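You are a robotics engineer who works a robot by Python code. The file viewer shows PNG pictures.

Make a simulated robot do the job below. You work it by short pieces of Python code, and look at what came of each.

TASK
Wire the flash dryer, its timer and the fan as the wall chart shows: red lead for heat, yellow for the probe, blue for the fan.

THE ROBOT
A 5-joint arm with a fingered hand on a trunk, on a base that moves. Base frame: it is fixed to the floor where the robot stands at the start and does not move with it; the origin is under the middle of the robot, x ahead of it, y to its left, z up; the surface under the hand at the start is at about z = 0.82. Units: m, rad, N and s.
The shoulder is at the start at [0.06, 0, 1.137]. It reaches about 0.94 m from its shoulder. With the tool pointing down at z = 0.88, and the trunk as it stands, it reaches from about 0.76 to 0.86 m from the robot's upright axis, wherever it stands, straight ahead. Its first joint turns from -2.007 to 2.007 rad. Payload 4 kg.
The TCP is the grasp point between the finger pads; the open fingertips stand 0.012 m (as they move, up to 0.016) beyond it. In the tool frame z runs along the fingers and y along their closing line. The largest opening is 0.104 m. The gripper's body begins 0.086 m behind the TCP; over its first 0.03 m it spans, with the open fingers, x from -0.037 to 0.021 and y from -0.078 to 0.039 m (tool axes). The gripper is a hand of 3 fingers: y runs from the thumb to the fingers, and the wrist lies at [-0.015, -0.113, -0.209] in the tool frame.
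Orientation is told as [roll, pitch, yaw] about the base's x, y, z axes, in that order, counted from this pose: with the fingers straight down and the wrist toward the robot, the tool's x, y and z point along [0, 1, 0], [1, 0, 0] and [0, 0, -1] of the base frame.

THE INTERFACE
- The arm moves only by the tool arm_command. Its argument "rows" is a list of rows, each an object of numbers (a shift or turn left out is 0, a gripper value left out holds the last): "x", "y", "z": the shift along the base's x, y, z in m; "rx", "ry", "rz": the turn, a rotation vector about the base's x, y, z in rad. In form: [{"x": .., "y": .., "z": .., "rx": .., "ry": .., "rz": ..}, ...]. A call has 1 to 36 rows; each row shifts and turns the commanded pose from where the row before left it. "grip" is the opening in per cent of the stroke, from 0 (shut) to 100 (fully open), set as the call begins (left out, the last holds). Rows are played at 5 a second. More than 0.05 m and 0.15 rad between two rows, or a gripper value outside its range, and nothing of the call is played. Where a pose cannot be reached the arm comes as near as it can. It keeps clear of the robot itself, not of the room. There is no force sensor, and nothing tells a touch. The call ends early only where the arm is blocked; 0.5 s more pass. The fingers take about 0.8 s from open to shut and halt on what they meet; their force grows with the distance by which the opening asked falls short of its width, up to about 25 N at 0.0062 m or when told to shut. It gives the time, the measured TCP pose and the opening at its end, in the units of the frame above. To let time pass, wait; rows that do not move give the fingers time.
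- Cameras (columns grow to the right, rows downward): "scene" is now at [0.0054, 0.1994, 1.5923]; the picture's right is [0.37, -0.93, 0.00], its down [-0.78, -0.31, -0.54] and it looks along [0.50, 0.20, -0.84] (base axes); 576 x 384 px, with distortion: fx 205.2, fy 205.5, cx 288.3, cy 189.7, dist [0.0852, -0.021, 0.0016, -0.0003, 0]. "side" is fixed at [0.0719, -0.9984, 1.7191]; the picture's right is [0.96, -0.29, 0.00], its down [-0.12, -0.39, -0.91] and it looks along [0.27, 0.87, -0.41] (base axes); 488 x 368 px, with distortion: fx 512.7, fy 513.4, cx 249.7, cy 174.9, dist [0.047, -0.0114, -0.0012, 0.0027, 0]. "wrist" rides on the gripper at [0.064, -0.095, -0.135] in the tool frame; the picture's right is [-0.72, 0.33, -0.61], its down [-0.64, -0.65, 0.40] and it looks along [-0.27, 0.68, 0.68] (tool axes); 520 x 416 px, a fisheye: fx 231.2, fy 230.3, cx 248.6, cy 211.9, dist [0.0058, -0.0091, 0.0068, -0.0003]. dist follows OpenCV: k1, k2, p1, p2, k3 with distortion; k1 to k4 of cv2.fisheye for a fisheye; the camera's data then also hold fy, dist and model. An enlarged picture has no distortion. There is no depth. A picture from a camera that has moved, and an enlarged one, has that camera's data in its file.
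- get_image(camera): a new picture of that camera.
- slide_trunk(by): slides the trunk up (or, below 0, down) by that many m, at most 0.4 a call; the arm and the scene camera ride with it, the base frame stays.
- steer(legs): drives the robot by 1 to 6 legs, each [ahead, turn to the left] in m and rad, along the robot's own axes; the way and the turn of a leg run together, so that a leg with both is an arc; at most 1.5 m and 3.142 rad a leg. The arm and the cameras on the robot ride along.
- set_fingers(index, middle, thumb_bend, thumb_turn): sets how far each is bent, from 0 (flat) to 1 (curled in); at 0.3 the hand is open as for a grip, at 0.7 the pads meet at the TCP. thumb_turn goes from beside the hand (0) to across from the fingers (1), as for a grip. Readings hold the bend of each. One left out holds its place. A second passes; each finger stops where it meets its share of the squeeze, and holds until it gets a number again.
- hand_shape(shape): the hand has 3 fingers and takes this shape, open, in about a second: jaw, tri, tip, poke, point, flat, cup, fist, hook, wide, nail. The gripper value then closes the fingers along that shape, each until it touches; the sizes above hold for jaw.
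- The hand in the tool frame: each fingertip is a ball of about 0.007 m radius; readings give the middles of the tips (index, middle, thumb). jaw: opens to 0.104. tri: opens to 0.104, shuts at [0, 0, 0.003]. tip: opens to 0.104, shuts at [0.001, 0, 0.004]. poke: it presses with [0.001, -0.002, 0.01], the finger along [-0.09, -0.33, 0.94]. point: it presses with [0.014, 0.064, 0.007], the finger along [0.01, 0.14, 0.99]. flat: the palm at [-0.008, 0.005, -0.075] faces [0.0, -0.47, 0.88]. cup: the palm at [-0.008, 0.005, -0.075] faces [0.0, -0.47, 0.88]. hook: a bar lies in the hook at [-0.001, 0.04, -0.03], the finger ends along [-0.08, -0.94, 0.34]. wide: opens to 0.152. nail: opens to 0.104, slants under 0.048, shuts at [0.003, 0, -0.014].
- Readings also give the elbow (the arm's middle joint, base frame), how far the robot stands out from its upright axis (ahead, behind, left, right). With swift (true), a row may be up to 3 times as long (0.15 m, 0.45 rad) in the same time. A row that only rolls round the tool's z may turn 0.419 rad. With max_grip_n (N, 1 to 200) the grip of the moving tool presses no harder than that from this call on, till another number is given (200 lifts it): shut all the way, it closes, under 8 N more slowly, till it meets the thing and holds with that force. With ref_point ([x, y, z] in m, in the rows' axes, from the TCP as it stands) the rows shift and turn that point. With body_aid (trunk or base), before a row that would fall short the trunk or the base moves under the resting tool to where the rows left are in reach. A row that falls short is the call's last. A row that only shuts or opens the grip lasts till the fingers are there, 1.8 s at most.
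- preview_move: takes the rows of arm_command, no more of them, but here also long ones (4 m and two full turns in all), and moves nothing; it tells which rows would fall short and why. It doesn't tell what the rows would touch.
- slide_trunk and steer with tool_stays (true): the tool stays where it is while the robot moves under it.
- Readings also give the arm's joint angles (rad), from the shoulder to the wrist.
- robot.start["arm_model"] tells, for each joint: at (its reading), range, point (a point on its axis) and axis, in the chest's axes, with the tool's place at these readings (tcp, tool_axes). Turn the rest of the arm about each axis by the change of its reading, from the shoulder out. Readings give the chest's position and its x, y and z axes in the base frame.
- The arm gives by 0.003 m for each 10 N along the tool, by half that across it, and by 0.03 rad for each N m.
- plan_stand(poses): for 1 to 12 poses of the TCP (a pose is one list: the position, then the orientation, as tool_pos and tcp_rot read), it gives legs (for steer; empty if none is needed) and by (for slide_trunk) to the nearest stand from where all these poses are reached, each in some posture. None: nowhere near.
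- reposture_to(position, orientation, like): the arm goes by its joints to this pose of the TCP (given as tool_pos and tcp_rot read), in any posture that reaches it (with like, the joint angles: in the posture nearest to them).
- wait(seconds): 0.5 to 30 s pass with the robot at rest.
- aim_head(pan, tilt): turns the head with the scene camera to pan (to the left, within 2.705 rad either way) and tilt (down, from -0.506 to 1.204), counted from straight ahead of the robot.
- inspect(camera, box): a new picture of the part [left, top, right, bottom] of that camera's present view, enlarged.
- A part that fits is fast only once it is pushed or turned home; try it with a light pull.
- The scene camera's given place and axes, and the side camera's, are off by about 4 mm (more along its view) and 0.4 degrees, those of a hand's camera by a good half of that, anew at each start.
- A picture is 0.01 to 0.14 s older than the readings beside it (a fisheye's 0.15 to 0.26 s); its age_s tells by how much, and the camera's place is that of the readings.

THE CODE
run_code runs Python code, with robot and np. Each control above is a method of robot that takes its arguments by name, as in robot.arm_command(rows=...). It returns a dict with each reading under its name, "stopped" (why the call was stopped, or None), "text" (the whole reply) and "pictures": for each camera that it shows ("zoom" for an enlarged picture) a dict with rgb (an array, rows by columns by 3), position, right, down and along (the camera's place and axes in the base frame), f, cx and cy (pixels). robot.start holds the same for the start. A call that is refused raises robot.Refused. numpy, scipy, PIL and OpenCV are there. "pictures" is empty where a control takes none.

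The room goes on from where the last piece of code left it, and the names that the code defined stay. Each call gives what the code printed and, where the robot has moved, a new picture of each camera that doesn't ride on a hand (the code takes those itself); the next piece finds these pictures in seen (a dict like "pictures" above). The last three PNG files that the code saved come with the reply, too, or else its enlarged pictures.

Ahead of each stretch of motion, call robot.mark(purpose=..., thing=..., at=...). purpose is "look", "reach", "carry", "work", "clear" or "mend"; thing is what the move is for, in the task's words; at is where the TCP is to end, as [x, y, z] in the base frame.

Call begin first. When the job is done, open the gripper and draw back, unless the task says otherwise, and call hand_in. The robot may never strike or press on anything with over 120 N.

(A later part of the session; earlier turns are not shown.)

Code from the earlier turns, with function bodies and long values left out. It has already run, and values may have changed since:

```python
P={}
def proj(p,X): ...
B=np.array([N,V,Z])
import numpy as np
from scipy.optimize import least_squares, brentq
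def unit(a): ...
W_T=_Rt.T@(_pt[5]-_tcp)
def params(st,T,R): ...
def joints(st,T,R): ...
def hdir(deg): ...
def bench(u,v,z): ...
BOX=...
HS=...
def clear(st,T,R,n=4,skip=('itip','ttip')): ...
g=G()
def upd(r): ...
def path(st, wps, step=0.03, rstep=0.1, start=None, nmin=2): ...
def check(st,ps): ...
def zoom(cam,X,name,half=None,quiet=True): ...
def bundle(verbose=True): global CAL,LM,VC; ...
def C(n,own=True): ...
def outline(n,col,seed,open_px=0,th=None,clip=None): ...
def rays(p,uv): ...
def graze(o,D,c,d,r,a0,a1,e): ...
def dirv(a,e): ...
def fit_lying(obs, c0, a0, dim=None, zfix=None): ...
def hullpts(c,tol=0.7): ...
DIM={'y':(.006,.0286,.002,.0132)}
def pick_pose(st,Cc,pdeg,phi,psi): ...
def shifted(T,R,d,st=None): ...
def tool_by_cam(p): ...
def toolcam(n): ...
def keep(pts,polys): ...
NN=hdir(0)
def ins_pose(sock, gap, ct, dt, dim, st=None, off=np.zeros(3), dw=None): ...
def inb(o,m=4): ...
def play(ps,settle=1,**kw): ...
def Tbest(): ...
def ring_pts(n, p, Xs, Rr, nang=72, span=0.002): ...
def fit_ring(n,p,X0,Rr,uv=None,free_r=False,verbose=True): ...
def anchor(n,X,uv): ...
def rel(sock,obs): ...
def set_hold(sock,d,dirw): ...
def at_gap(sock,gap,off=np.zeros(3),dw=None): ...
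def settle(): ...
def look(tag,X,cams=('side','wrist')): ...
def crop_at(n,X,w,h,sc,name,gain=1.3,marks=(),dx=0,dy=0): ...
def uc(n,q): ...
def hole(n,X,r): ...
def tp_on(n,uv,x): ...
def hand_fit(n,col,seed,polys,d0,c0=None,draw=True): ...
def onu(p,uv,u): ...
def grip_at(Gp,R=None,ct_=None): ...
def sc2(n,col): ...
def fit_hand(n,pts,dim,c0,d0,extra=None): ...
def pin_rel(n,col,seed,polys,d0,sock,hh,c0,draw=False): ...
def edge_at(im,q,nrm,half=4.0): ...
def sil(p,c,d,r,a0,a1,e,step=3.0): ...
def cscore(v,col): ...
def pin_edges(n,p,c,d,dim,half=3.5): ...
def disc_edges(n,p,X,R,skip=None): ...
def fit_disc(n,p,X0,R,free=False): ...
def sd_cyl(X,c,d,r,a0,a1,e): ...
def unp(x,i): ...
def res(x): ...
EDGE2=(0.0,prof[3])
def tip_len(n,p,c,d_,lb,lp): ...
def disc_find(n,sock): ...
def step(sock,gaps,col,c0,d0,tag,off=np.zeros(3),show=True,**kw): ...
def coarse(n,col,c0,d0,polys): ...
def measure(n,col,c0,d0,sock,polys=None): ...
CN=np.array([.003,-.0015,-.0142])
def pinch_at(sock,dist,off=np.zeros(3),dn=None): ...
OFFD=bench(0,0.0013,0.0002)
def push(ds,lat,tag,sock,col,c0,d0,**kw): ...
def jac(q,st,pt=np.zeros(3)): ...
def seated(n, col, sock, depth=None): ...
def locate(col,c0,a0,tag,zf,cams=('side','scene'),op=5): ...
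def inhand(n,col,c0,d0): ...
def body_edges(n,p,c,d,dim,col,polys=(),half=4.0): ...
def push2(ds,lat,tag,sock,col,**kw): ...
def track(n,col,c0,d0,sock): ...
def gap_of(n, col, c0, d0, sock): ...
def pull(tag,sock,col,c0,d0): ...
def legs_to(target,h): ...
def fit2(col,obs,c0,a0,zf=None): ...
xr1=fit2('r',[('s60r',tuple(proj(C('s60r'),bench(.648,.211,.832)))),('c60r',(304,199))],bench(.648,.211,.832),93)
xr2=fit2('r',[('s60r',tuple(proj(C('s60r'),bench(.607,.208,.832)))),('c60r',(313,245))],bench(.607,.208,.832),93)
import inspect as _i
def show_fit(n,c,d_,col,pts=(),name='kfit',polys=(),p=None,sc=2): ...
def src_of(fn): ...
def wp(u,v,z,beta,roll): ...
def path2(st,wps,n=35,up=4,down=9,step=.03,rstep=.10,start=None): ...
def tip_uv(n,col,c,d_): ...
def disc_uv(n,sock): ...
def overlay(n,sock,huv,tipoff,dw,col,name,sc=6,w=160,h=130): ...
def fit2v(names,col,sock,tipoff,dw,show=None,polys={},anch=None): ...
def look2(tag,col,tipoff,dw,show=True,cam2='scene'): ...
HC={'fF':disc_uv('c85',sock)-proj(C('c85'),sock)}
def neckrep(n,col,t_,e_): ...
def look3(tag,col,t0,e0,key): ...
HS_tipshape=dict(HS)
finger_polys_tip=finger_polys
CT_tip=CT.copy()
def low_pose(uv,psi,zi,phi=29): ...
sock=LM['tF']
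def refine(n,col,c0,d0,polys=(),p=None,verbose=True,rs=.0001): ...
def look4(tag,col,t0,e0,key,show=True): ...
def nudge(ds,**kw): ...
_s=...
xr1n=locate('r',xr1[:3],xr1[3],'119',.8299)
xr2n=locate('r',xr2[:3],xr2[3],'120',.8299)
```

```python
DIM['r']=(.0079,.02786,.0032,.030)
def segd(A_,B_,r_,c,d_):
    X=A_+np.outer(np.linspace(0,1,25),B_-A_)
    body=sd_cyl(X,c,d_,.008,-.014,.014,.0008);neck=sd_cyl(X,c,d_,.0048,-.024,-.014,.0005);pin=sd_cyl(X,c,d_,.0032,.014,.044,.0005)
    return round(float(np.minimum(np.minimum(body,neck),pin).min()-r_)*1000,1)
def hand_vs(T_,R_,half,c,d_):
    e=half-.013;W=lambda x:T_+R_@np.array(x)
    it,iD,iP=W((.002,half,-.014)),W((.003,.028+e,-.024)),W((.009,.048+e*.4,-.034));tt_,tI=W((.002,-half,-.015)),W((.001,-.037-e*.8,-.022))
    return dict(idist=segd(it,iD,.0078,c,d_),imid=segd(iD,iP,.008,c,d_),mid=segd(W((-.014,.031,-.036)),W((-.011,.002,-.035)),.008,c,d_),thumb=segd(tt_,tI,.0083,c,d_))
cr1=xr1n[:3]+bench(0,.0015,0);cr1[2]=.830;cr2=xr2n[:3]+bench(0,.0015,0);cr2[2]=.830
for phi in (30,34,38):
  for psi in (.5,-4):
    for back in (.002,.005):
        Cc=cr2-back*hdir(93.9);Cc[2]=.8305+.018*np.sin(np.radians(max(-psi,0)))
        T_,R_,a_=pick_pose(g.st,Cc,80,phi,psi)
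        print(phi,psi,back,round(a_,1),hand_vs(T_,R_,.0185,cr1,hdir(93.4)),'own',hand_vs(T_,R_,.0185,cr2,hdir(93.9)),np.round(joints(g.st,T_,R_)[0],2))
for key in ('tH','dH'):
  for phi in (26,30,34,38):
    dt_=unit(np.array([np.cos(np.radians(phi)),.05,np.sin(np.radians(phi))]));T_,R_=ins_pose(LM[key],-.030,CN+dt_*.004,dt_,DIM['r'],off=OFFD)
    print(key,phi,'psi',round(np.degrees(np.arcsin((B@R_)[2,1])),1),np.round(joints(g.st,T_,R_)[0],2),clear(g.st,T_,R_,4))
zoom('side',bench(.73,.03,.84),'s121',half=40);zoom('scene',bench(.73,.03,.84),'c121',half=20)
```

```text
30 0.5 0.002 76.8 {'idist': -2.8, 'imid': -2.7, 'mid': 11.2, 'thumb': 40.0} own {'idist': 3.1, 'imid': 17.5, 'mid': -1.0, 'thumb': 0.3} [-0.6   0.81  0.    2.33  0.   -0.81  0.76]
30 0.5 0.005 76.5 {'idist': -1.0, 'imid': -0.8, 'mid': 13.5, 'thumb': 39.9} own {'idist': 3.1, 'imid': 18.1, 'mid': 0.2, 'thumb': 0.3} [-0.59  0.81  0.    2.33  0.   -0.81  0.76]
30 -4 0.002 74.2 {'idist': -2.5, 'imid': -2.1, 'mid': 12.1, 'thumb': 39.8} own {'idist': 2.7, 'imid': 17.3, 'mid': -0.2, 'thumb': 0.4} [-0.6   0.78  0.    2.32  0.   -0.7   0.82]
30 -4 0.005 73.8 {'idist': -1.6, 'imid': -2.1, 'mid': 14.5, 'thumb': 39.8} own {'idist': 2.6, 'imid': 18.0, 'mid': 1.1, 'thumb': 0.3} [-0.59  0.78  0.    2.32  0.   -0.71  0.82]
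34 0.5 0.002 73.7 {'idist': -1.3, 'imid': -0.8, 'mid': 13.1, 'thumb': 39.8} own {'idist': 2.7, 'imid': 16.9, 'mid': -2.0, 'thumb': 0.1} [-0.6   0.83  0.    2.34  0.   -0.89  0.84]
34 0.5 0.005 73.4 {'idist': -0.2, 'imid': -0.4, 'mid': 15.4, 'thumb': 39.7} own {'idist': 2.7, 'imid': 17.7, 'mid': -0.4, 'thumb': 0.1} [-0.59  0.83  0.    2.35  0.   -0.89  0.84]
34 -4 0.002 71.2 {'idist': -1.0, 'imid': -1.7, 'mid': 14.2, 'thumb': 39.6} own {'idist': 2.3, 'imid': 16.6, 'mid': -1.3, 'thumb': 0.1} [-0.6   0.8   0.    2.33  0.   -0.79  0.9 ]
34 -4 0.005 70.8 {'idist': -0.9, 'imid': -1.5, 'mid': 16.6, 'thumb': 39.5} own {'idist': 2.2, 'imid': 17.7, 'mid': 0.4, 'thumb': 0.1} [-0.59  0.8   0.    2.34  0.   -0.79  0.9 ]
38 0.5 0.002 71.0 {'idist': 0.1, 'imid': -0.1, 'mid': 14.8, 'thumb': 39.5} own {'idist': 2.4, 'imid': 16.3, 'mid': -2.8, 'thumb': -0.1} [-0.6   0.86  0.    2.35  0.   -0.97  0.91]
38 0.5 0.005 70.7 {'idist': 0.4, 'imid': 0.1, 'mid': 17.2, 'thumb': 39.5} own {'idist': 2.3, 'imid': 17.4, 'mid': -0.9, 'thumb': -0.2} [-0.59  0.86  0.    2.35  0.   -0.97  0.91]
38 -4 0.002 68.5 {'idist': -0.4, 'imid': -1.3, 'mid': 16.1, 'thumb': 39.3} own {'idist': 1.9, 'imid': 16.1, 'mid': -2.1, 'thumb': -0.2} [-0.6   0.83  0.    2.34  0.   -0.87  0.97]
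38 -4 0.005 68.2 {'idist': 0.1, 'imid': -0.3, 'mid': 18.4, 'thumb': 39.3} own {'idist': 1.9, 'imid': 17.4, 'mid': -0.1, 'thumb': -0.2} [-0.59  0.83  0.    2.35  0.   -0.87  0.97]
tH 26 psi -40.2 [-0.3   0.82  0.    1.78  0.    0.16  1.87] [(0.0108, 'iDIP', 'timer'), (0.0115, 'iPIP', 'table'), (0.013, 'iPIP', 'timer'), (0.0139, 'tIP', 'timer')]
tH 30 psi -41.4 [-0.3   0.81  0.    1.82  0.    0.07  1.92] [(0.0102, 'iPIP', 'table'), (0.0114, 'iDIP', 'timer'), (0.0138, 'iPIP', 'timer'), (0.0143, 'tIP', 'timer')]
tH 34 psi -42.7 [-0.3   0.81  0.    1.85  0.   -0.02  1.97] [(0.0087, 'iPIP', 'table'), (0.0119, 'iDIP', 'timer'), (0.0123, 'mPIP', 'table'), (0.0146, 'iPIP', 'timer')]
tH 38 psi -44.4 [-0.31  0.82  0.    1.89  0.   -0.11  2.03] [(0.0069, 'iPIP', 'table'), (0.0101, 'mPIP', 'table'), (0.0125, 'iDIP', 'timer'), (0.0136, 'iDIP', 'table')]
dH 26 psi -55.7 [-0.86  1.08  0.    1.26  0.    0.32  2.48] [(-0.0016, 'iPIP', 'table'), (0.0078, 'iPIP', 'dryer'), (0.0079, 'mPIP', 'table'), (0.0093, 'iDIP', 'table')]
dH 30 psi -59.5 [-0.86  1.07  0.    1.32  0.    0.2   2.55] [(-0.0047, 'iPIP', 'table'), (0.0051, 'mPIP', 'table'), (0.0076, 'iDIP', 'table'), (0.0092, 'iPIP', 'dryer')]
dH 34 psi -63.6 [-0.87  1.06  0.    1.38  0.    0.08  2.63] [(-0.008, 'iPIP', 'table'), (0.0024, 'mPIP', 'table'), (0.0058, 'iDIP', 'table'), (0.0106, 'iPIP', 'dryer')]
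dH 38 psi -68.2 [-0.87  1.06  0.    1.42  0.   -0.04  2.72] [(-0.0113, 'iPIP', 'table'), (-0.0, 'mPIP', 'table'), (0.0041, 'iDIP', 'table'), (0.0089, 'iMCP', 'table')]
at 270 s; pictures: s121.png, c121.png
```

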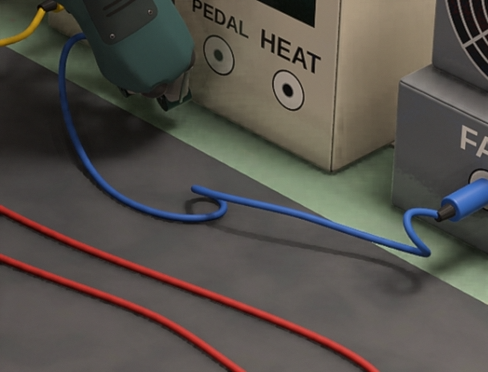

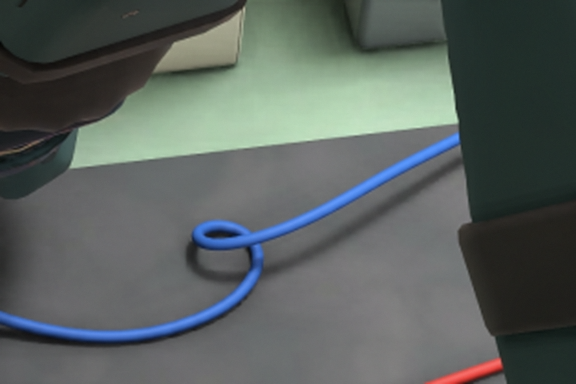

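```python
for k,r_ in (('dP',.006),('tP',.006),('tF',.007),('fF',.007)):
    v_=(B@LM[k])[1];BOX['plug_'+k]=((.7956-.039,v_-r_,.861-r_),(.7956,v_+r_,.861+r_))
HS.clear();HS.update(HS_tipshape);CT=CT_tip.copy()
HS['back1']=((-.002,.012,-.09),.024);HS['back2']=((-.008,-.015,-.115),.03)
for phi in (22,25,28,31):
    dt_=unit(np.array([np.cos(np.radians(phi)),.03,np.sin(np.radians(phi))]))
    for back in (.004,.018):
        T_,R_=ins_pose(LM['dH'],-.030,CT+dt_*back,dt_,DIM['r'],off=OFFD)
        print(phi,back,'psi',round(np.degrees(np.arcsin((B@R_)[2,1])),1),np.round(joints(g.st,T_,R_)[0],2),clear(g.st,T_,R_,6))
    T_,R_=ins_pose(LM['dH'],.003,CT+dt_*.004,dt_,DIM['r'],off=OFFD);q,E_=joints(g.st,T_,R_);W_=T_+R_@W_T
    o=C('c100')['position'];dd=unit(LM['dH']-.004*NN-o);o2=C('s100')['position'];d2=unit(LM['dH']-.004*NN-o2)
    f=lambda o,dd:sorted((round(float(np.linalg.norm(np.cross(X-o,dd))-r_),3),k) for k,X,r_ in [(k,T_+R_@np.array(c),r_) for k,(c,r_) in HS.items()]+[('fore',E_+(W_-E_)*t,.055) for t in np.linspace(0,.9,6)])[:2]
    print('   head',f(o,dd),'side',f(o2,d2))
for phi in (22,25,28):
    Cc=cr1-.003*hdir(93.4);Cc[2]=.8302;T_,R_,a_=pick_pose(g.st,Cc,80,phi,1);print(phi,round(a_,1),clear(g.st,T_,R_,3))
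```

```text
22 0.004 psi -51.7 [-0.85  1.05  0.    1.25  0.    0.45  2.42] [(0.0071, 'iMCP', 'plug_dP'), (0.0099, 'cam', 'hood'), (0.0107, 'iDIP', 'dryer'), (0.015, 'iPIP', 'dryer'), (0.016, 'mMCP', 'plug_dP'), (0.0167, 'tIP', 'dryer')]
22 0.018 psi -52.1 [-0.86  1.02  0.    1.32  0.    0.41  2.43] [(0.008, 'iMCP', 'plug_dP'), (0.0226, 'cam', 'hood'), (0.0226, 'mPIP', 'table'), (0.0235, 'iDIP', 'table'), (0.0238, 'back1', 'plug_dP'), (0.0247, 'iDIP', 'dryer')]
   head [(-0.031, 'wrist'), (-0.022, 'flange')] side [(-0.004, 'back1'), (-0.004, 'palm')]
25 0.004 psi -54.2 [-0.85  1.03  0.    1.31  0.    0.36  2.47] [(0.0053, 'iMCP', 'plug_dP'), (0.0116, 'iDIP', 'dryer'), (0.015, 'back1', 'plug_dP'), (0.0163, 'cam', 'hood'), (0.017, 'iPIP', 'dryer'), (0.0177, 'mMCP', 'plug_dP')]
25 0.018 psi -54.6 [-0.86  1.    0.    1.37  0.    0.32  2.48] [(0.0077, 'iMCP', 'plug_dP'), (0.0197, 'mPIP', 'table'), (0.0222, 'iDIP', 'table'), (0.0227, 'iPIP', 'table'), (0.0234, 'back1', 'plug_dP'), (0.0256, 'iDIP', 'dryer')]
   head [(-0.032, 'wrist'), (-0.018, 'fore')] side [(0.0, 'palm'), (0.002, 'back1')]
28 0.004 psi -56.9 [-0.85  1.02  0.    1.36  0.    0.27  2.52] [(0.0042, 'iMCP', 'plug_dP'), (0.0125, 'iDIP', 'dryer'), (0.0137, 'back1', 'plug_dP'), (0.0171, 'mPIP', 'table'), (0.0188, 'tIP', 'dryer'), (0.0189, 'iPIP', 'dryer')]
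28 0.018 psi -57.4 [-0.86  0.99  0.    1.42  0.    0.23  2.53] [(0.0088, 'iMCP', 'plug_dP'), (0.0168, 'mPIP', 'table'), (0.0199, 'iPIP', 'table'), (0.0208, 'iDIP', 'table'), (0.0237, 'back1', 'plug_dP'), (0.0265, 'iDIP', 'dryer')]
   head [(-0.028, 'wrist'), (-0.015, 'fore')] side [(0.005, 'palm'), (0.006, 'back2')]
31 0.004 psi -59.8 [-0.85  1.02  0.    1.4   0.    0.18  2.57] [(0.0046, 'iMCP', 'plug_dP'), (0.0134, 'iDIP', 'dryer'), (0.0135, 'back1', 'plug_dP'), (0.0141, 'mPIP', 'table'), (0.0175, 'iPIP', 'table'), (0.0195, 'iDIP', 'table')]
31 0.018 psi -60.3 [-0.87  0.99  0.    1.46  0.    0.14  2.59] [(0.0112, 'iMCP', 'plug_dP'), (0.0138, 'mPIP', 'table'), (0.017, 'iPIP', 'table'), (0.0193, 'iDIP', 'table'), (0.0248, 'back1', 'plug_dP'), (0.0274, 'iDIP', 'dryer')]
   head [(-0.02, 'wrist'), (-0.008, 'fore')] side [(0.01, 'back2'), (0.011, 'palm')]
22 82.6 [(0.016, 'iDIP', 'table'), (0.0173, 'tIP', 'table'), (0.0298, 'mPIP', 'table')]
25 79.6 [(0.0158, 'iDIP', 'table'), (0.0168, 'tIP', 'table'), (0.0283, 'mPIP', 'table')]
28 76.9 [(0.0155, 'iDIP', 'table'), (0.0162, 'tIP', 'table'), (0.0267, 'mPIP', 'table')]
at 270 s; pictures: none, as the robot has not moved
```

```python
Cg=cr1-.003*hdir(93.4);Cg[2]=.8302;Tg,Rg,a_=pick_pose(g.st,Cg,80,29,1)
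Tr,Rr_=shifted(g.Tc,g.Rc,-g.Rc[:,2]*.048+bench(-.015,0,0))
robot.mark(purpose='clear',thing='blue lead, plug in the timer',at=[float(x) for x in Tr])
upd(robot.arm_command(rows=[dict(x=0.,y=0.,z=0.)],grip=21))
play(path(g.st,[(Tr,Rr_)],step=.014),settle=0)
robot.mark(purpose='reach',thing='red lead, plug for the dryer',at=[float(x) for x in Tg])
upd(robot.hand_shape(shape='tip'));finger_polys=finger_polys_tip
zoom('wrist',sock-.015*NN,'w122',half=36)
Th,Rh=shifted(Tg,Rg,np.array([0,0,.022]));pr=params(g.st,Th,Rh);print(pr,params(g.st,g.Tc,g.Rc))
ps=path(g.st,[wp(.675,.19,.888,pr[1]+.08,pr[2]+.3),(Th,Rh)],step=.025,rstep=.115);check(g.st,ps)
play(ps,settle=0,grip=22);settle()
print(g.r['fingertips'],g.r['gripper_width'])
zoom('wrist',cr1+hdir(93)*.01+bench(-.015,0,0),'w123',half=66);zoom('side',cr1,'s123',half=24)
```

```text
t 272.7 stopped None | tcp(bench) [0.7369 0.149  0.8776] w 0.0228 tips [[0.0017, 0.0184, -0.0138], [-0.0092, -0.0045, -0.047], [0.0025, -0.0186, -0.0152]] bend [0.72, 0.93, 0.5, 1.0] q [-0.442, 0.693, 0.0, 1.988, 0.0, -0.016, 2.087] chestz 1.1366
  off the aim: pos [-0.0021  0.0003 -0.0018] rot [-0.0013  0.0031  0.0009]
(np.float64(0.7415187270405479), np.float64(2.3294207726544918), np.float64(0.730409088135356), np.float64(-8.347331042099849e-06)) (np.float64(0.6169135603050294), np.float64(2.6602816167048893), np.float64(2.0892023348133986), np.float64(5.692090592988183e-08))
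18 rows; least clearance (0.034, 'iDIP', 'plug_tF') joint margins [1.3882 0.927  0.2897 1.3617 0.9342]
t 277.6 stopped None | tcp(bench) [0.6468 0.2056 0.8533] w 0.0255 tips [[-0.0005, 0.018, 0.0036], [-0.0092, -0.0045, -0.047], [-0.0002, -0.0201, 0.0025]] bend [0.61, 0.93, 0.6, 1.0] q [-0.565, 0.702, 0.0, 2.278, 0.0, -0.651, 0.731] chestz 1.1366
  off the aim: pos [-0.0007 -0.0004 -0.0018] rot [0.0017 0.0014 0.0006]
[[-0.0005, 0.018, 0.0036], [-0.0092, -0.0045, -0.047], [-0.0002, -0.0201, 0.0025]] 0.0255
at 278 s; pictures: scene, side, w122.png, w123.png, s123.png
```

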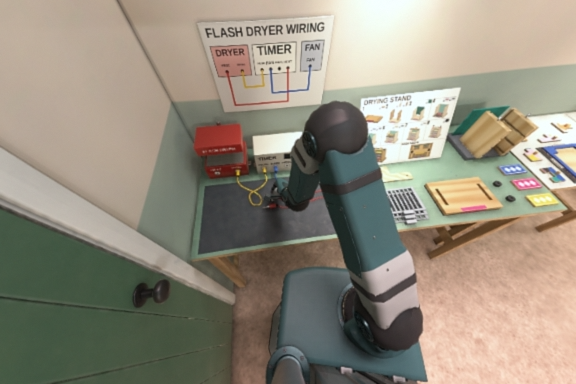

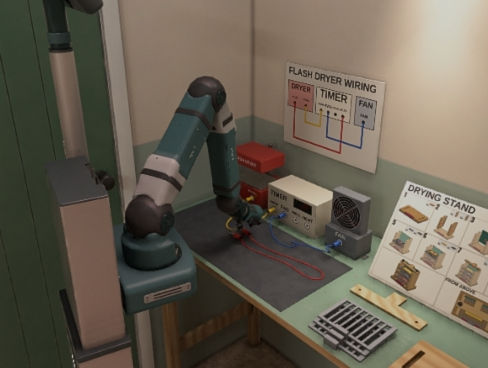

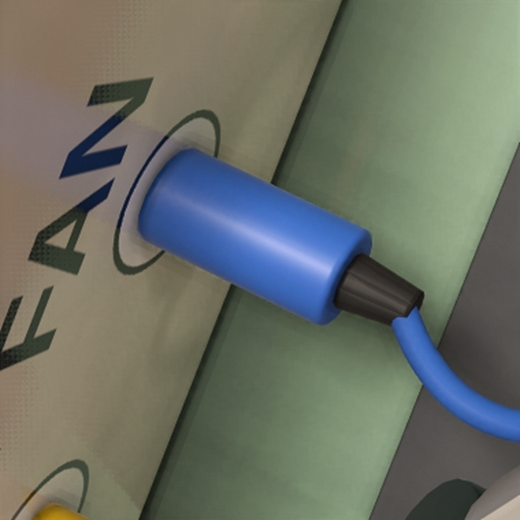

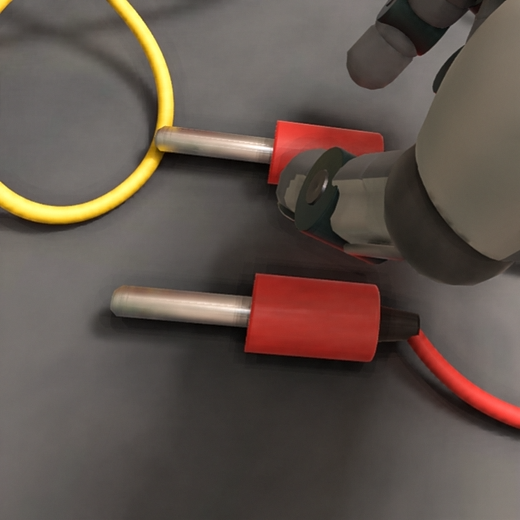

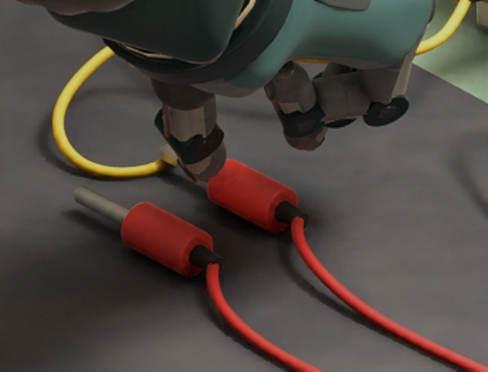

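```python
zoom('wrist',cr2+hdir(94)*.012,'w124',half=44);n='w124';p=C(n)
o_=hullpts(outline(n,'r',proj(p,cr2),9));xx=fit_lying([(n,o_)],cr2,94,zfix=.830)
c,d_,pts=refine(n,'r',xx[:3],dirv(xx[3],0),(),p=p,rs=.002);print(B@c,B@d_);cr2w,dr2w=c,d_
print(tip_len(n,p,c,d_,.02786,.0295))
pe=pin_edges(n,p,c,d_,DIM['r']);o,D=rays(p,np.array(pe));nn_=np.cross(D,d_);nn_/=np.linalg.norm(nn_,axis=1)[:,None];print(np.round(((o-c)*nn_).sum(1)*1000,2))
show_fit(n,c,d_,'r',np.r_[pts,pe],'k124',p=p)
zoom('wrist',cr1+hdir(94)*.012,'w125',half=44);n='w125';p=C(n)
Tq,Rq=tool_by_cam(P[n]);c,d_,pts=refine(n,'r',cr1+(cr2w-cr2),dr2w,[[(300,255),(330,235),(400,230),(520,240),(520,520),(290,520)]],p=p);print(B@c,B@d_);cr1w,dr1w=c,d_
show_fit(n,c,d_,'r',pts,'k125',p=p)
```

```text
fit [0.6092 0.2077 0.83  ] [93.7474 -0.4287  0.008   0.0283] med res mm 0.018026426416833247
w124 c [0.4694 0.4398 0.8312] d [-0.47    0.8826 -0.0081] phi -179.0 skew 62.0 r 7.88 n 189 res mm 0.012 tip [0.4488 0.4786 0.8309]
[0.6088 0.2078 0.8312] [-0.0653  0.9978 -0.0081]
(np.float64(29.74), np.float64(38.6), -4.4)
[-3.13 -3.13 -3.13 -3.13 -3.13 -3.15 -3.12 -3.12 -3.14 -3.13 -3.12 -3.13 -3.12 -3.13 -3.12 -3.12 -3.13 -3.12 -3.13 -3.13 -3.11 -3.13 -3.13 -3.12
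 -3.13 -3.12 -3.14 -3.12 -3.11 -3.13 -3.12 -3.11 -3.13 -3.13 -3.13 -3.12 -3.12 -3.14 -3.11 -3.1  -3.13 -3.13  3.04  3.02  3.03  3.03  2.99  3.01
  3.02  3.01  3.03  3.02  3.05  3.01  3.    3.03  2.97  2.97  3.01  2.99  3.02  3.    3.02  2.99  3.01  3.03  3.    3.    3.01  3.02  3.02  3.02
  3.04  3.01  3.01  3.02  3.02  3.01  3.01  3.03  3.03  3.01  3.03  3.03]
w125 c [0.5044 0.4586 0.8309] d [-0.4642  0.8857 -0.0036] phi -179.6 skew 62.3 r 7.98 n 109 res mm 0.017 tip [0.484  0.4975 0.8308]
[0.6484 0.2105 0.8309] [-0.0588  0.9983 -0.0036]
at 278 s; pictures: k124.png, w125.png, k125.png
```

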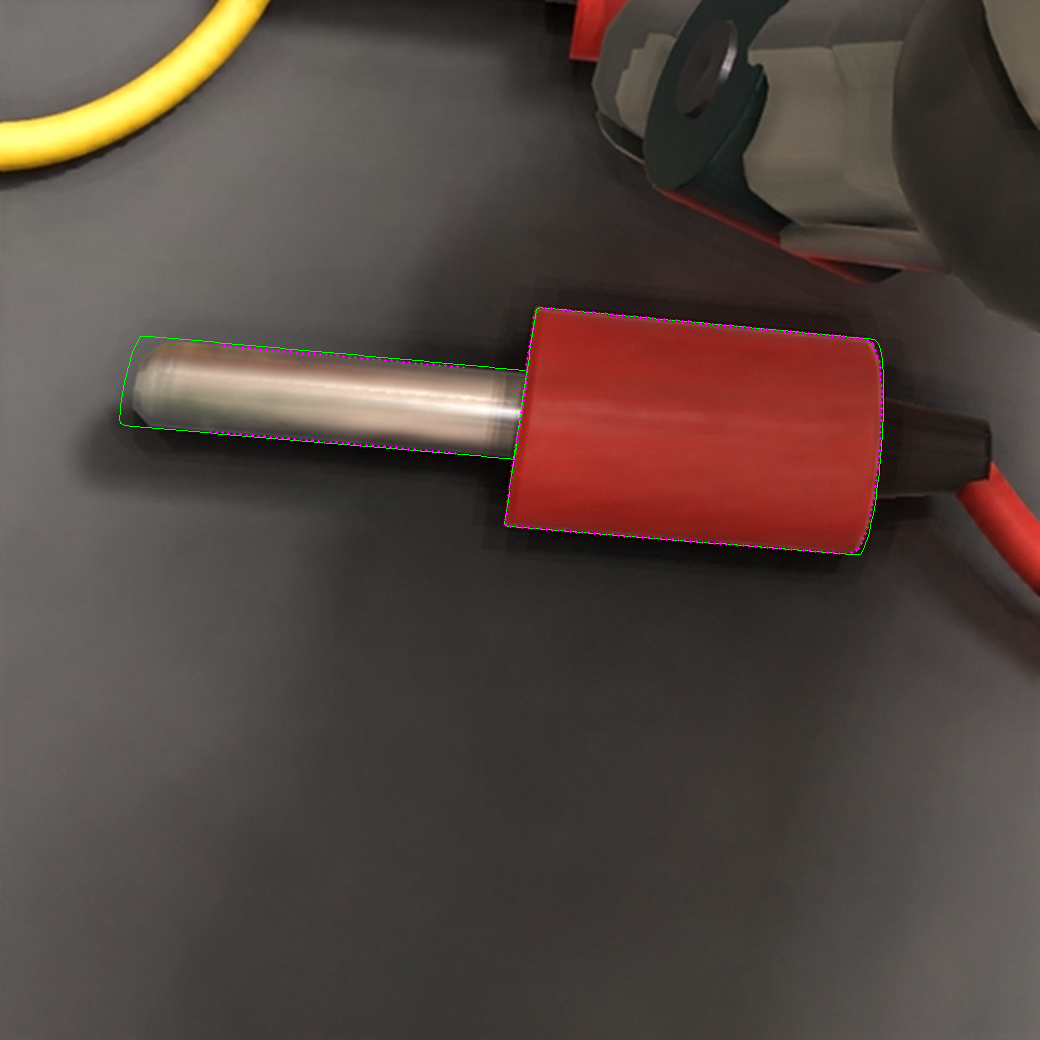

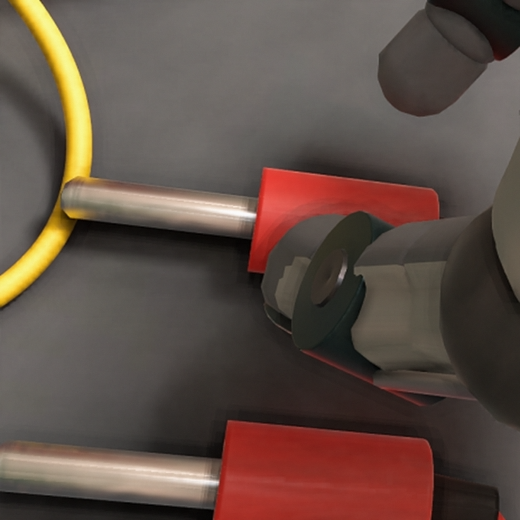

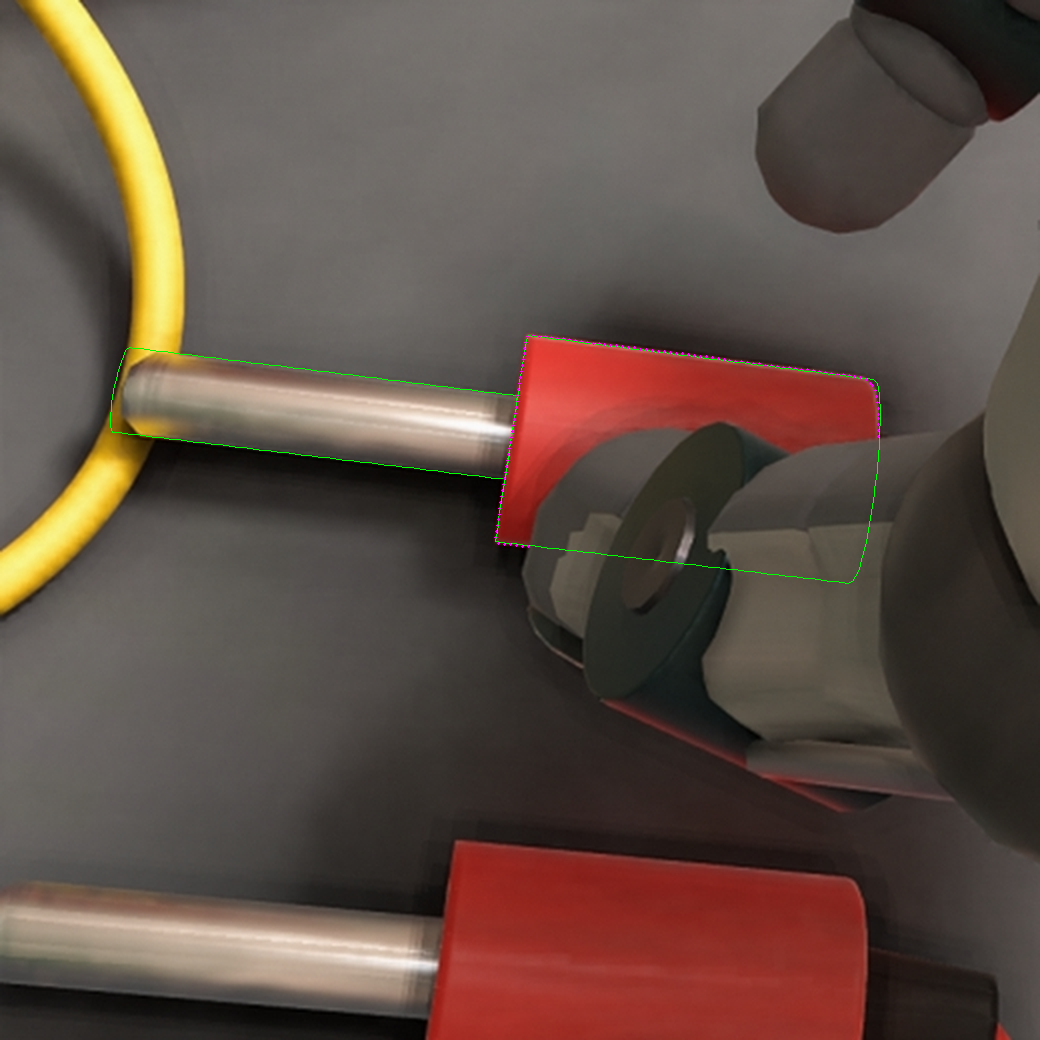

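```python
DIM['r']=(.00792,.02786,.00308,.0294)
Tb,Rb=Tbest();print(B@(Tq-g.Tc),B@(Tb-g.Tc),B@(g.T-g.Tc))
o=P['w125']['position'];c1=o+(cr1w-o)*(.8305-o[2])/(cr1w[2]-o[2]);c1t=Tb+Rb@(Rq.T@(c1-Tq));print(B@c1t)
Cg=c1t-.003*hdir(93.4)+bench(0,-.0004,0);Cg[2]=.8301
Tg,Rg,a_=pick_pose(g.st,Cg,80,29,.5)
play([shifted(Tg,Rg,np.array([0,0,z_])) for z_ in (.012,.005,.002,0)],settle=0);settle()
Tb,Rb=Tbest();t=np.array(g.r['fingertips']);print(t,'tips world',[B@(Tb+Rb@x) for x in (t[0],t[2])])
zoom('wrist',Cg+hdir(93)*.012,'w126',half=50);zoom('side',Cg,'s126',half=16)
n='w126';Tq,Rq=tool_by_cam(P[n]);c126,d126=inhand(n,'r',Rq.T@(c1-Tq),Rq.T@dr1w);print(B@(Tq+Rq@c126))
```

```text
[-0.0002  0.0019 -0.0008] [-0.0006  0.0005 -0.0011] [-0.0007 -0.0002 -0.0016]
[0.6482 0.2091 0.8302]
t 279.4 stopped None | tcp(bench) [0.6481 0.203  0.8342] w 0.0255 tips [[-0.0005, 0.018, 0.0036], [-0.0092, -0.0045, -0.047], [0.0003, -0.019, 0.0037]] bend [0.61, 0.93, 0.6, 1.0] q [-0.562, 0.766, 0.0, 2.251, 0.0, -0.681, 0.738] chestz 1.1367
  off the aim: pos [-0.0003 -0.0005  0.0012] rot [-0.0007  0.002   0.0001]
[[-0.0005  0.018   0.0036]
 [-0.0092 -0.0045 -0.047 ]
 [-0.0004 -0.0184  0.0033]] tips world [array([0.6648, 0.2019, 0.8309]), array([0.6296, 0.211 , 0.8309])]
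w126 c [ 0.0024 -0.0005  0.0053] d [ 0.8326 -0.3102  0.4588] phi 28.9 skew -18.1 r 7.95 n 124 res mm 0.014 tip [ 0.0385 -0.0139  0.0251]
  deeper -0.2 ahead 3.3 tips to axis [16.5, 18.1] world dir [-0.0605  0.9982  0.0026]
[0.6474 0.2101 0.831 ]
at 280 s; pictures: scene, side, w126.png, s126.png
```

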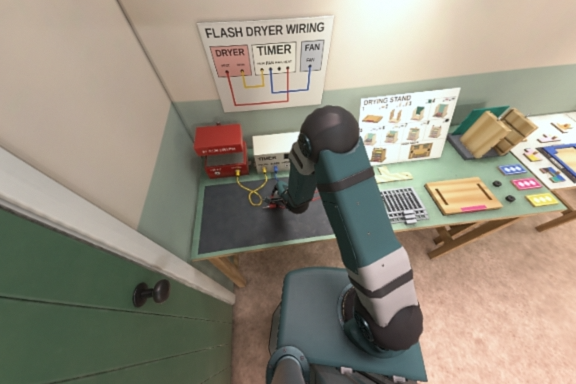

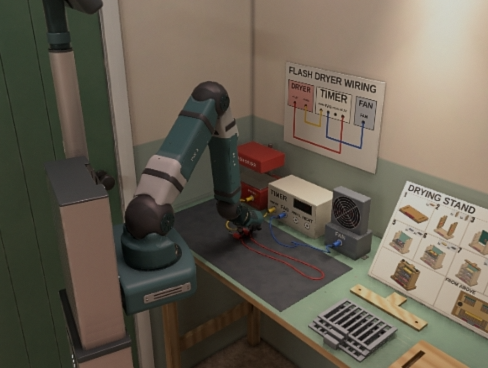

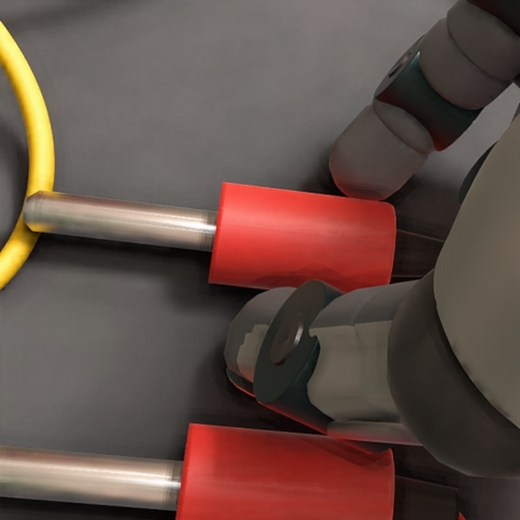

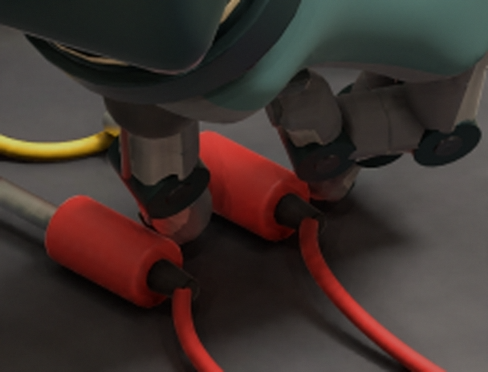

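```python
upd(robot.arm_command(rows=[dict(x=0.,y=0.,z=0.)],grip=0,max_grip_n=6));print(g.r['fingertips'],g.r['gripper_width'])
sock=LM['dH']
robot.mark(purpose='carry',thing='red lead, plug for the dryer',at=[float(x) for x in sock-.05*NN])
T_,R_=g.Tc.copy(),g.Rc.copy()
play([shifted(T_,R_,np.array([0,0,z_])) for z_ in (.002,.005,.010,.018,.028,.040,.050,.055)],settle=0);settle()
X=g.T+g.R@(c126+.012*unit([.87,0,.49]))
zoom('wrist',X,'w127',half=50);zoom('side',X,'s127',half=36)
print(g.r['fingertips'],g.r['gripper_width'])
c127,d127=inhand('w127','r',c126,unit([.87,-.08,.49]))
```

```text
[[0.0011, 0.0105, 0.0039], [-0.0083, -0.0026, -0.0514], [0.0005, -0.0162, 0.0038]] 0.0086
t 283.5 stopped None | tcp(bench) [0.6489 0.2055 0.8876] w 0.0079 tips [[0.0008, 0.0134, 0.0051], [-0.0077, -0.0042, -0.0533], [-0.0001, -0.0146, 0.0029]] bend [0.64, 0.98, 0.66, 1.0] q [-0.56, 0.593, 0.0, 2.3, 0.0, -0.557, 0.737] chestz 1.1366
  off the aim: pos [ 0.0005  0.002  -0.0004] rot [-0.0003 -0.0003  0.0001]
[[0.0008, 0.0134, 0.0051], [-0.0077, -0.0042, -0.0533], [-0.0001, -0.0146, 0.0029]] 0.0079
w127 c [0.0006 0.0009 0.0076] d [ 0.8592 -0.2376  0.4532] phi 27.8 skew -13.7 r 8.0 n 103 res mm 0.008 tip [ 0.0379 -0.0094  0.0273]
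  deeper -2.9 ahead 1.5 tips to axis [12.2, 16.2] world dir [0.0148 0.9997 0.0179]
at 284 s; pictures: scene, side, w127.png, s127.png
```

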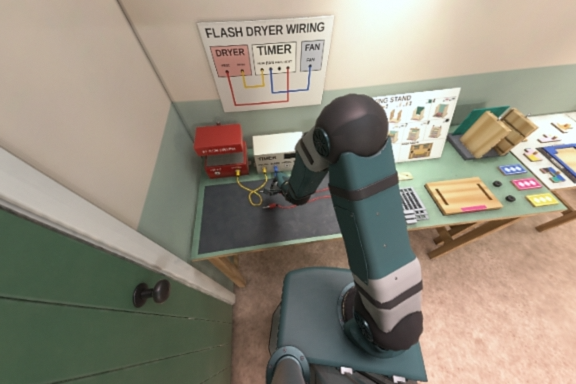

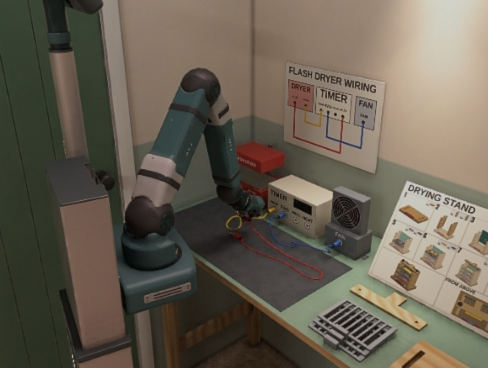

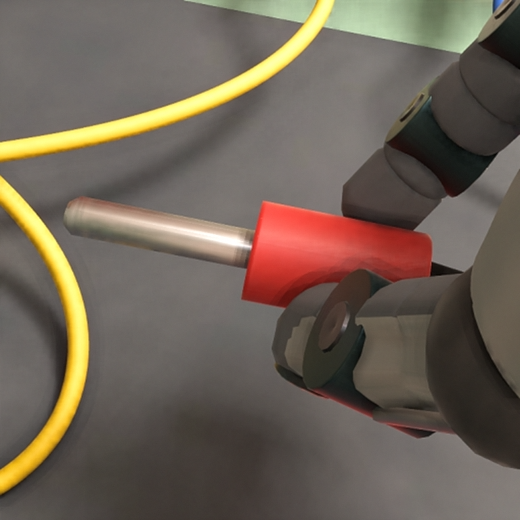

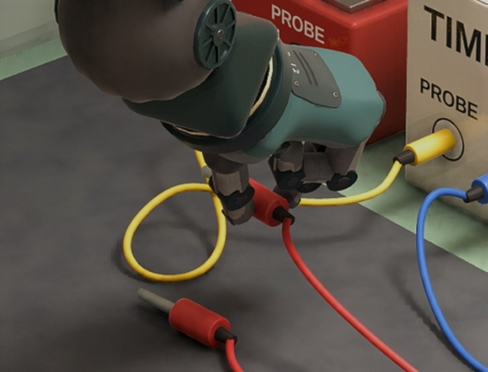

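```python
def finger_polys_tip(n):
    p=toolcam(n);t=np.array(g.r['fingertips'][2]);out=[]
    circ=lambda X,r_:[tuple(proj(p,X)+p['f']*r_/np.linalg.norm(X-p['position'])*np.array([np.cos(a),np.sin(a)])) for a in np.linspace(0,6.28,20)]
    out.append(circ(t+[0,0,-.001],.009));out.append(circ(t+[0,-.0075,-.0215],.0125));out.append(circ(t+[0,-.009,-.034],.0105));out.append(circ(t+[0,-.013,-.052],.013))
    return out
finger_polys=finger_polys_tip
def refine_pin(n,col,c0,d0,polys=(),p=None,usetip=True,verbose=True,pinmax=.8):
    p=p or toolcam(n);dim=DIM[col];c,d=c0,d0;rr=dim[0];L=dim[1]/2+dim[3];im=P[n]['rgb'].astype(float)
    for it in range(6):
        pts=body_edges(n,p,c,d,dim,col,polys,half=6 if it==0 else 4);o,D=rays(p,pts);pe=pin_edges(n,p,c,d,dim);o2,D2=rays(p,pe) if len(pe) else (None,None)
        e1=unit(np.cross(d,p['along']));e2=np.cross(d,e1);db=d;tp=None
        if usetip:
            w=unit(p['position']-c-d*L);w=unit(w-(w@d)*d);sg=1 if unit(c+d*L-p['position'])@d>0 else -1
            A=proj(p,c+d*L+w*.0015*sg);Bq=proj(p,c+d*(L+.001)+w*.0015*sg);e=edge_at(im,A,unit(Bq-A),7)
            if e is not None and e[3]>8: tp=(e[0],unit(Bq-A),np.linalg.norm(Bq-A),w*.0015*sg)
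        def un(x): return x[:3],unit(db+x[3]*e1+x[4]*e2)
        def res(x):
            c,d=un(x);out=[graze(o,D,c,d,x[5],-dim[1]/2,dim[1]/2,EDGE2)/4e-5,[(x[5]-dim[0])/1e-4]]
            if o2 is not None:
                nn_=np.cross(D2,d);nn_/=np.linalg.norm(nn_,axis=1)[:,None];out.append((np.abs(((o2-c)*nn_).sum(1))-x[6])/8e-5)
            out.append([(x[6]-dim[2])/1e-4])
            if tp is not None: out.append(np.full(6,(proj(p,c+d*L+tp[3])-tp[0])@tp[1]/tp[2]/.1))
            return np.concatenate(out)
        s=least_squares(res,np.r_[c,0,0,rr,dim[2]],loss='soft_l1',x_scale=[1e-3]*3+[.02,.02,1e-3,1e-3]);c,d=un(s.x);rr=s.x[5]
    if verbose: print(n,'c',c,'d',d,'phi',np.degrees(np.arctan2(d[2],d[0])).round(1),'skew',np.degrees(np.arcsin(d[1])).round(1),'r',round(rr*1000,2),round(s.x[6]*1000,2),'n',len(pts),len(pe),'tip res',None if tp is None else round(s.fun[-1]*.1,2),'tip',c+d*L)
    return c,d,np.r_[pts,pe]
c,d_,pts=refine_pin('w124','r',cr2w,dr2w,(),C('w124'));print(B@c,B@d_)
c127,d127,pts=refine_pin('w127','r',c127,d127,finger_polys('w127'));show_fit('w127',c127,d127,'r',pts,'k127',finger_polys('w127'))
for sk in (-.24,-.12,0):
    dd_=unit(np.array([d127[0],sk,d127[2]]))
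    for gp in (.01,-.029):
        T_,R_=ins_pose(sock,gp,c127,dd_,DIM['r'],off=OFFD);print(sk,gp,'psi',round(np.degrees(np.arcsin((B@R_)[2,1])),1),np.round(joints(g.st,T_,R_)[0],2),clear(g.st,T_,R_,5))
```

```text
w124 c [0.4694 0.4398 0.8312] d [-0.4718  0.8817 -0.006 ] phi -179.3 skew 61.8 r 7.88 3.07 n 190 83 tip res -0.08 tip [0.449 0.478 0.831]
[0.6088 0.2078 0.8312] [-0.0674  0.9977 -0.006 ]
w127 c [ 0.0014 -0.0004  0.0056] d [ 0.8634 -0.2466  0.4401] phi 27.0 skew -14.3 r 7.88 3.07 n 109 77 tip res -0.03 tip [ 0.0388 -0.0111  0.0247]
-0.24 0.01 psi -50.3 [-0.89  1.01  0.    1.28  0.    0.59  2.72] [(0.0258, 'iDIP', 'table'), (0.0287, 'iPIP', 'table'), (0.0293, 'mPIP', 'table'), (0.0321, 'cam', 'hood'), (0.037, 'iMCP', 'plug_dP')]
-0.24 -0.029 psi -49.7 [-0.86  1.1   0.    1.08  0.    0.7   2.68] [(-0.0002, 'cam', 'hood'), (0.0088, 'tIP', 'dryer'), (0.0138, 'iMCP', 'plug_dP'), (0.0157, 'iDIP', 'dryer'), (0.0167, 'camb', 'hood')]
-0.12 0.01 psi -54.2 [-0.89  0.97  0.    1.39  0.    0.41  2.64] [(0.0237, 'iDIP', 'table'), (0.024, 'mPIP', 'table'), (0.0249, 'iPIP', 'table'), (0.0319, 'iMCP', 'plug_dP'), (0.0379, 'iPIP', 'plug_dP')]
-0.12 -0.029 psi -53.3 [-0.85  1.06  0.    1.21  0.    0.52  2.6 ] [(0.0064, 'cam', 'hood'), (0.0085, 'iMCP', 'plug_dP'), (0.0123, 'tIP', 'dryer'), (0.0134, 'iDIP', 'dryer'), (0.0192, 'camb', 'hood')]
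0 0.01 psi -56.8 [-0.88  0.95  0.    1.49  0.    0.24  2.55] [(0.0191, 'mPIP', 'table'), (0.0217, 'iPIP', 'table'), (0.022, 'iDIP', 'table'), (0.0272, 'iMCP', 'plug_dP'), (0.0347, 'iPIP', 'plug_dP')]
0 -0.029 psi -55.6 [-0.85  1.03  0.    1.31  0.    0.34  2.52] [(0.0045, 'iMCP', 'plug_dP'), (0.0109, 'iDIP', 'dryer'), (0.0151, 'back1', 'plug_dP'), (0.0158, 'tIP', 'dryer'), (0.0167, 'cam', 'hood')]
at 284 s; pictures: k127.png
```

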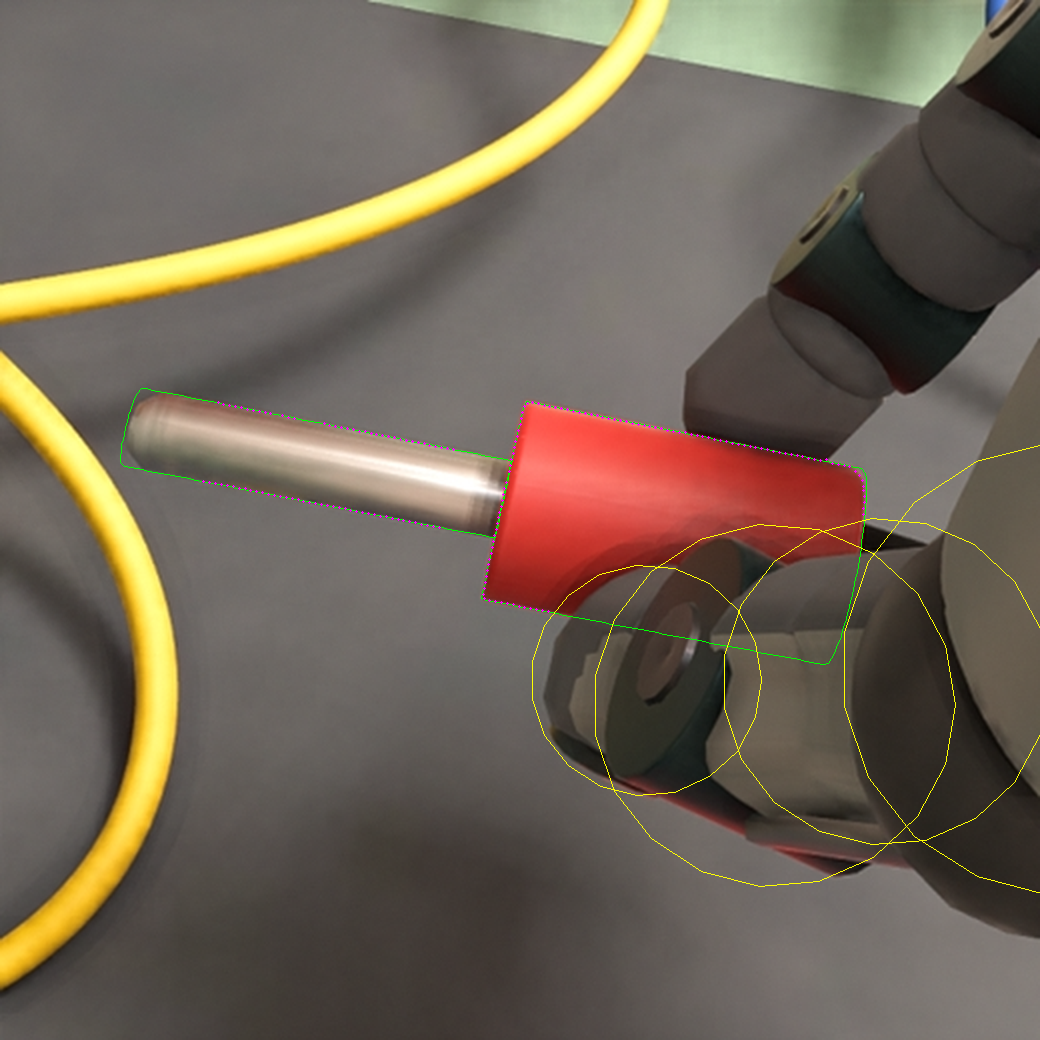

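```python
dguess=unit(np.array([d127[0],-.18,d127[2]]))
Tp,Rp=ins_pose(sock,.014,c127,dguess,DIM['r'],off=OFFD)
Tm,Rm=ins_pose(sock,.04,c127,dguess,DIM['r'],off=OFFD+bench(0,-.008,.014))
print(params(g.st,Tm,Rm),B@Tm)
wps=[wp(.655,.29,.905,2.45,1.4),wp(.68,.385,.898,2.55,2.25),(Tm,Rm),(Tp,Rp)]
ps=path2(g.st,wps,n=30,up=3,down=8,step=.016);check(g.st,ps)
for T_,R_ in ps[::4]+[ps[-1]]: print((B@T_).round(3),(B@(T_+R_@(c127+d127*.0433))).round(3),clear(g.st,T_,R_,1))
assert check(g.st,ps)
play(ps,settle=0);settle()
zoom('wrist',sock-.034*NN,'w128',half=56);zoom('side',sock-.02*NN,'s128',half=12);zoom('scene',bench(.66,.2,.83),'c128',half=60)
print(g.r['fingertips'],g.r['gripper_width'])
```

```text
(np.float64(1.0812535670000938), np.float64(2.8248236180124855), np.float64(2.6947883943713395), np.float64(1.3407223916431296e-15)) [0.7084 0.425  0.8779]
30 rows; least clearance (0.0247, 'iDIP', 'table') joint margins [1.0486 0.8929 0.2658 1.4561 0.3072]
[0.648 0.205 0.889] [0.649 0.253 0.886] [(0.0706, 'iDIP', 'table')]
[0.649 0.244 0.899] [0.657 0.29  0.904] [(0.0771, 'iDIP', 'table')]
[0.655 0.288 0.905] [0.672 0.33  0.917] [(0.0773, 'mPIP', 'table')]
[0.663 0.331 0.904] [0.691 0.366 0.919] [(0.066, 'mPIP', 'table')]
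[0.675 0.372 0.9  ] [0.712 0.396 0.916] [(0.055, 'mPIP', 'table')]
[0.691 0.404 0.892] [0.736 0.416 0.899] [(0.0482, 'mPIP', 'table')]
[0.711 0.427 0.876] [0.758 0.432 0.876] [(0.0369, 'iDIP', 'table')]
[0.733 0.433 0.864] [0.78  0.438 0.864] [(0.0252, 'iDIP', 'table')]
[0.734 0.433 0.864] [0.781 0.438 0.863] [(0.0247, 'iDIP', 'table')]
30 rows; least clearance (0.0247, 'iDIP', 'table') joint margins [1.0486 0.8929 0.2658 1.4561 0.3072]
t 290.4 stopped None | tcp(bench) [0.7339 0.4339 0.8633] w 0.007 tips [[0.001, 0.0122, 0.0047], [-0.0077, -0.0042, -0.0533], [-0.0002, -0.0151, 0.004]] bend [0.64, 0.97, 0.67, 1.0] q [-0.892, 0.977, 0.0, 1.363, 0.0, 0.487, 2.681] chestz 1.1366
  off the aim: pos [-0.0006  0.0009 -0.0006] rot [ 0.0016 -0.0003  0.0004]
[[0.001, 0.0122, 0.0047], [-0.0077, -0.0042, -0.0533], [-0.0002, -0.0151, 0.004]] 0.007
at 291 s; pictures: scene, side, w128.png, s128.png, c128.png
```

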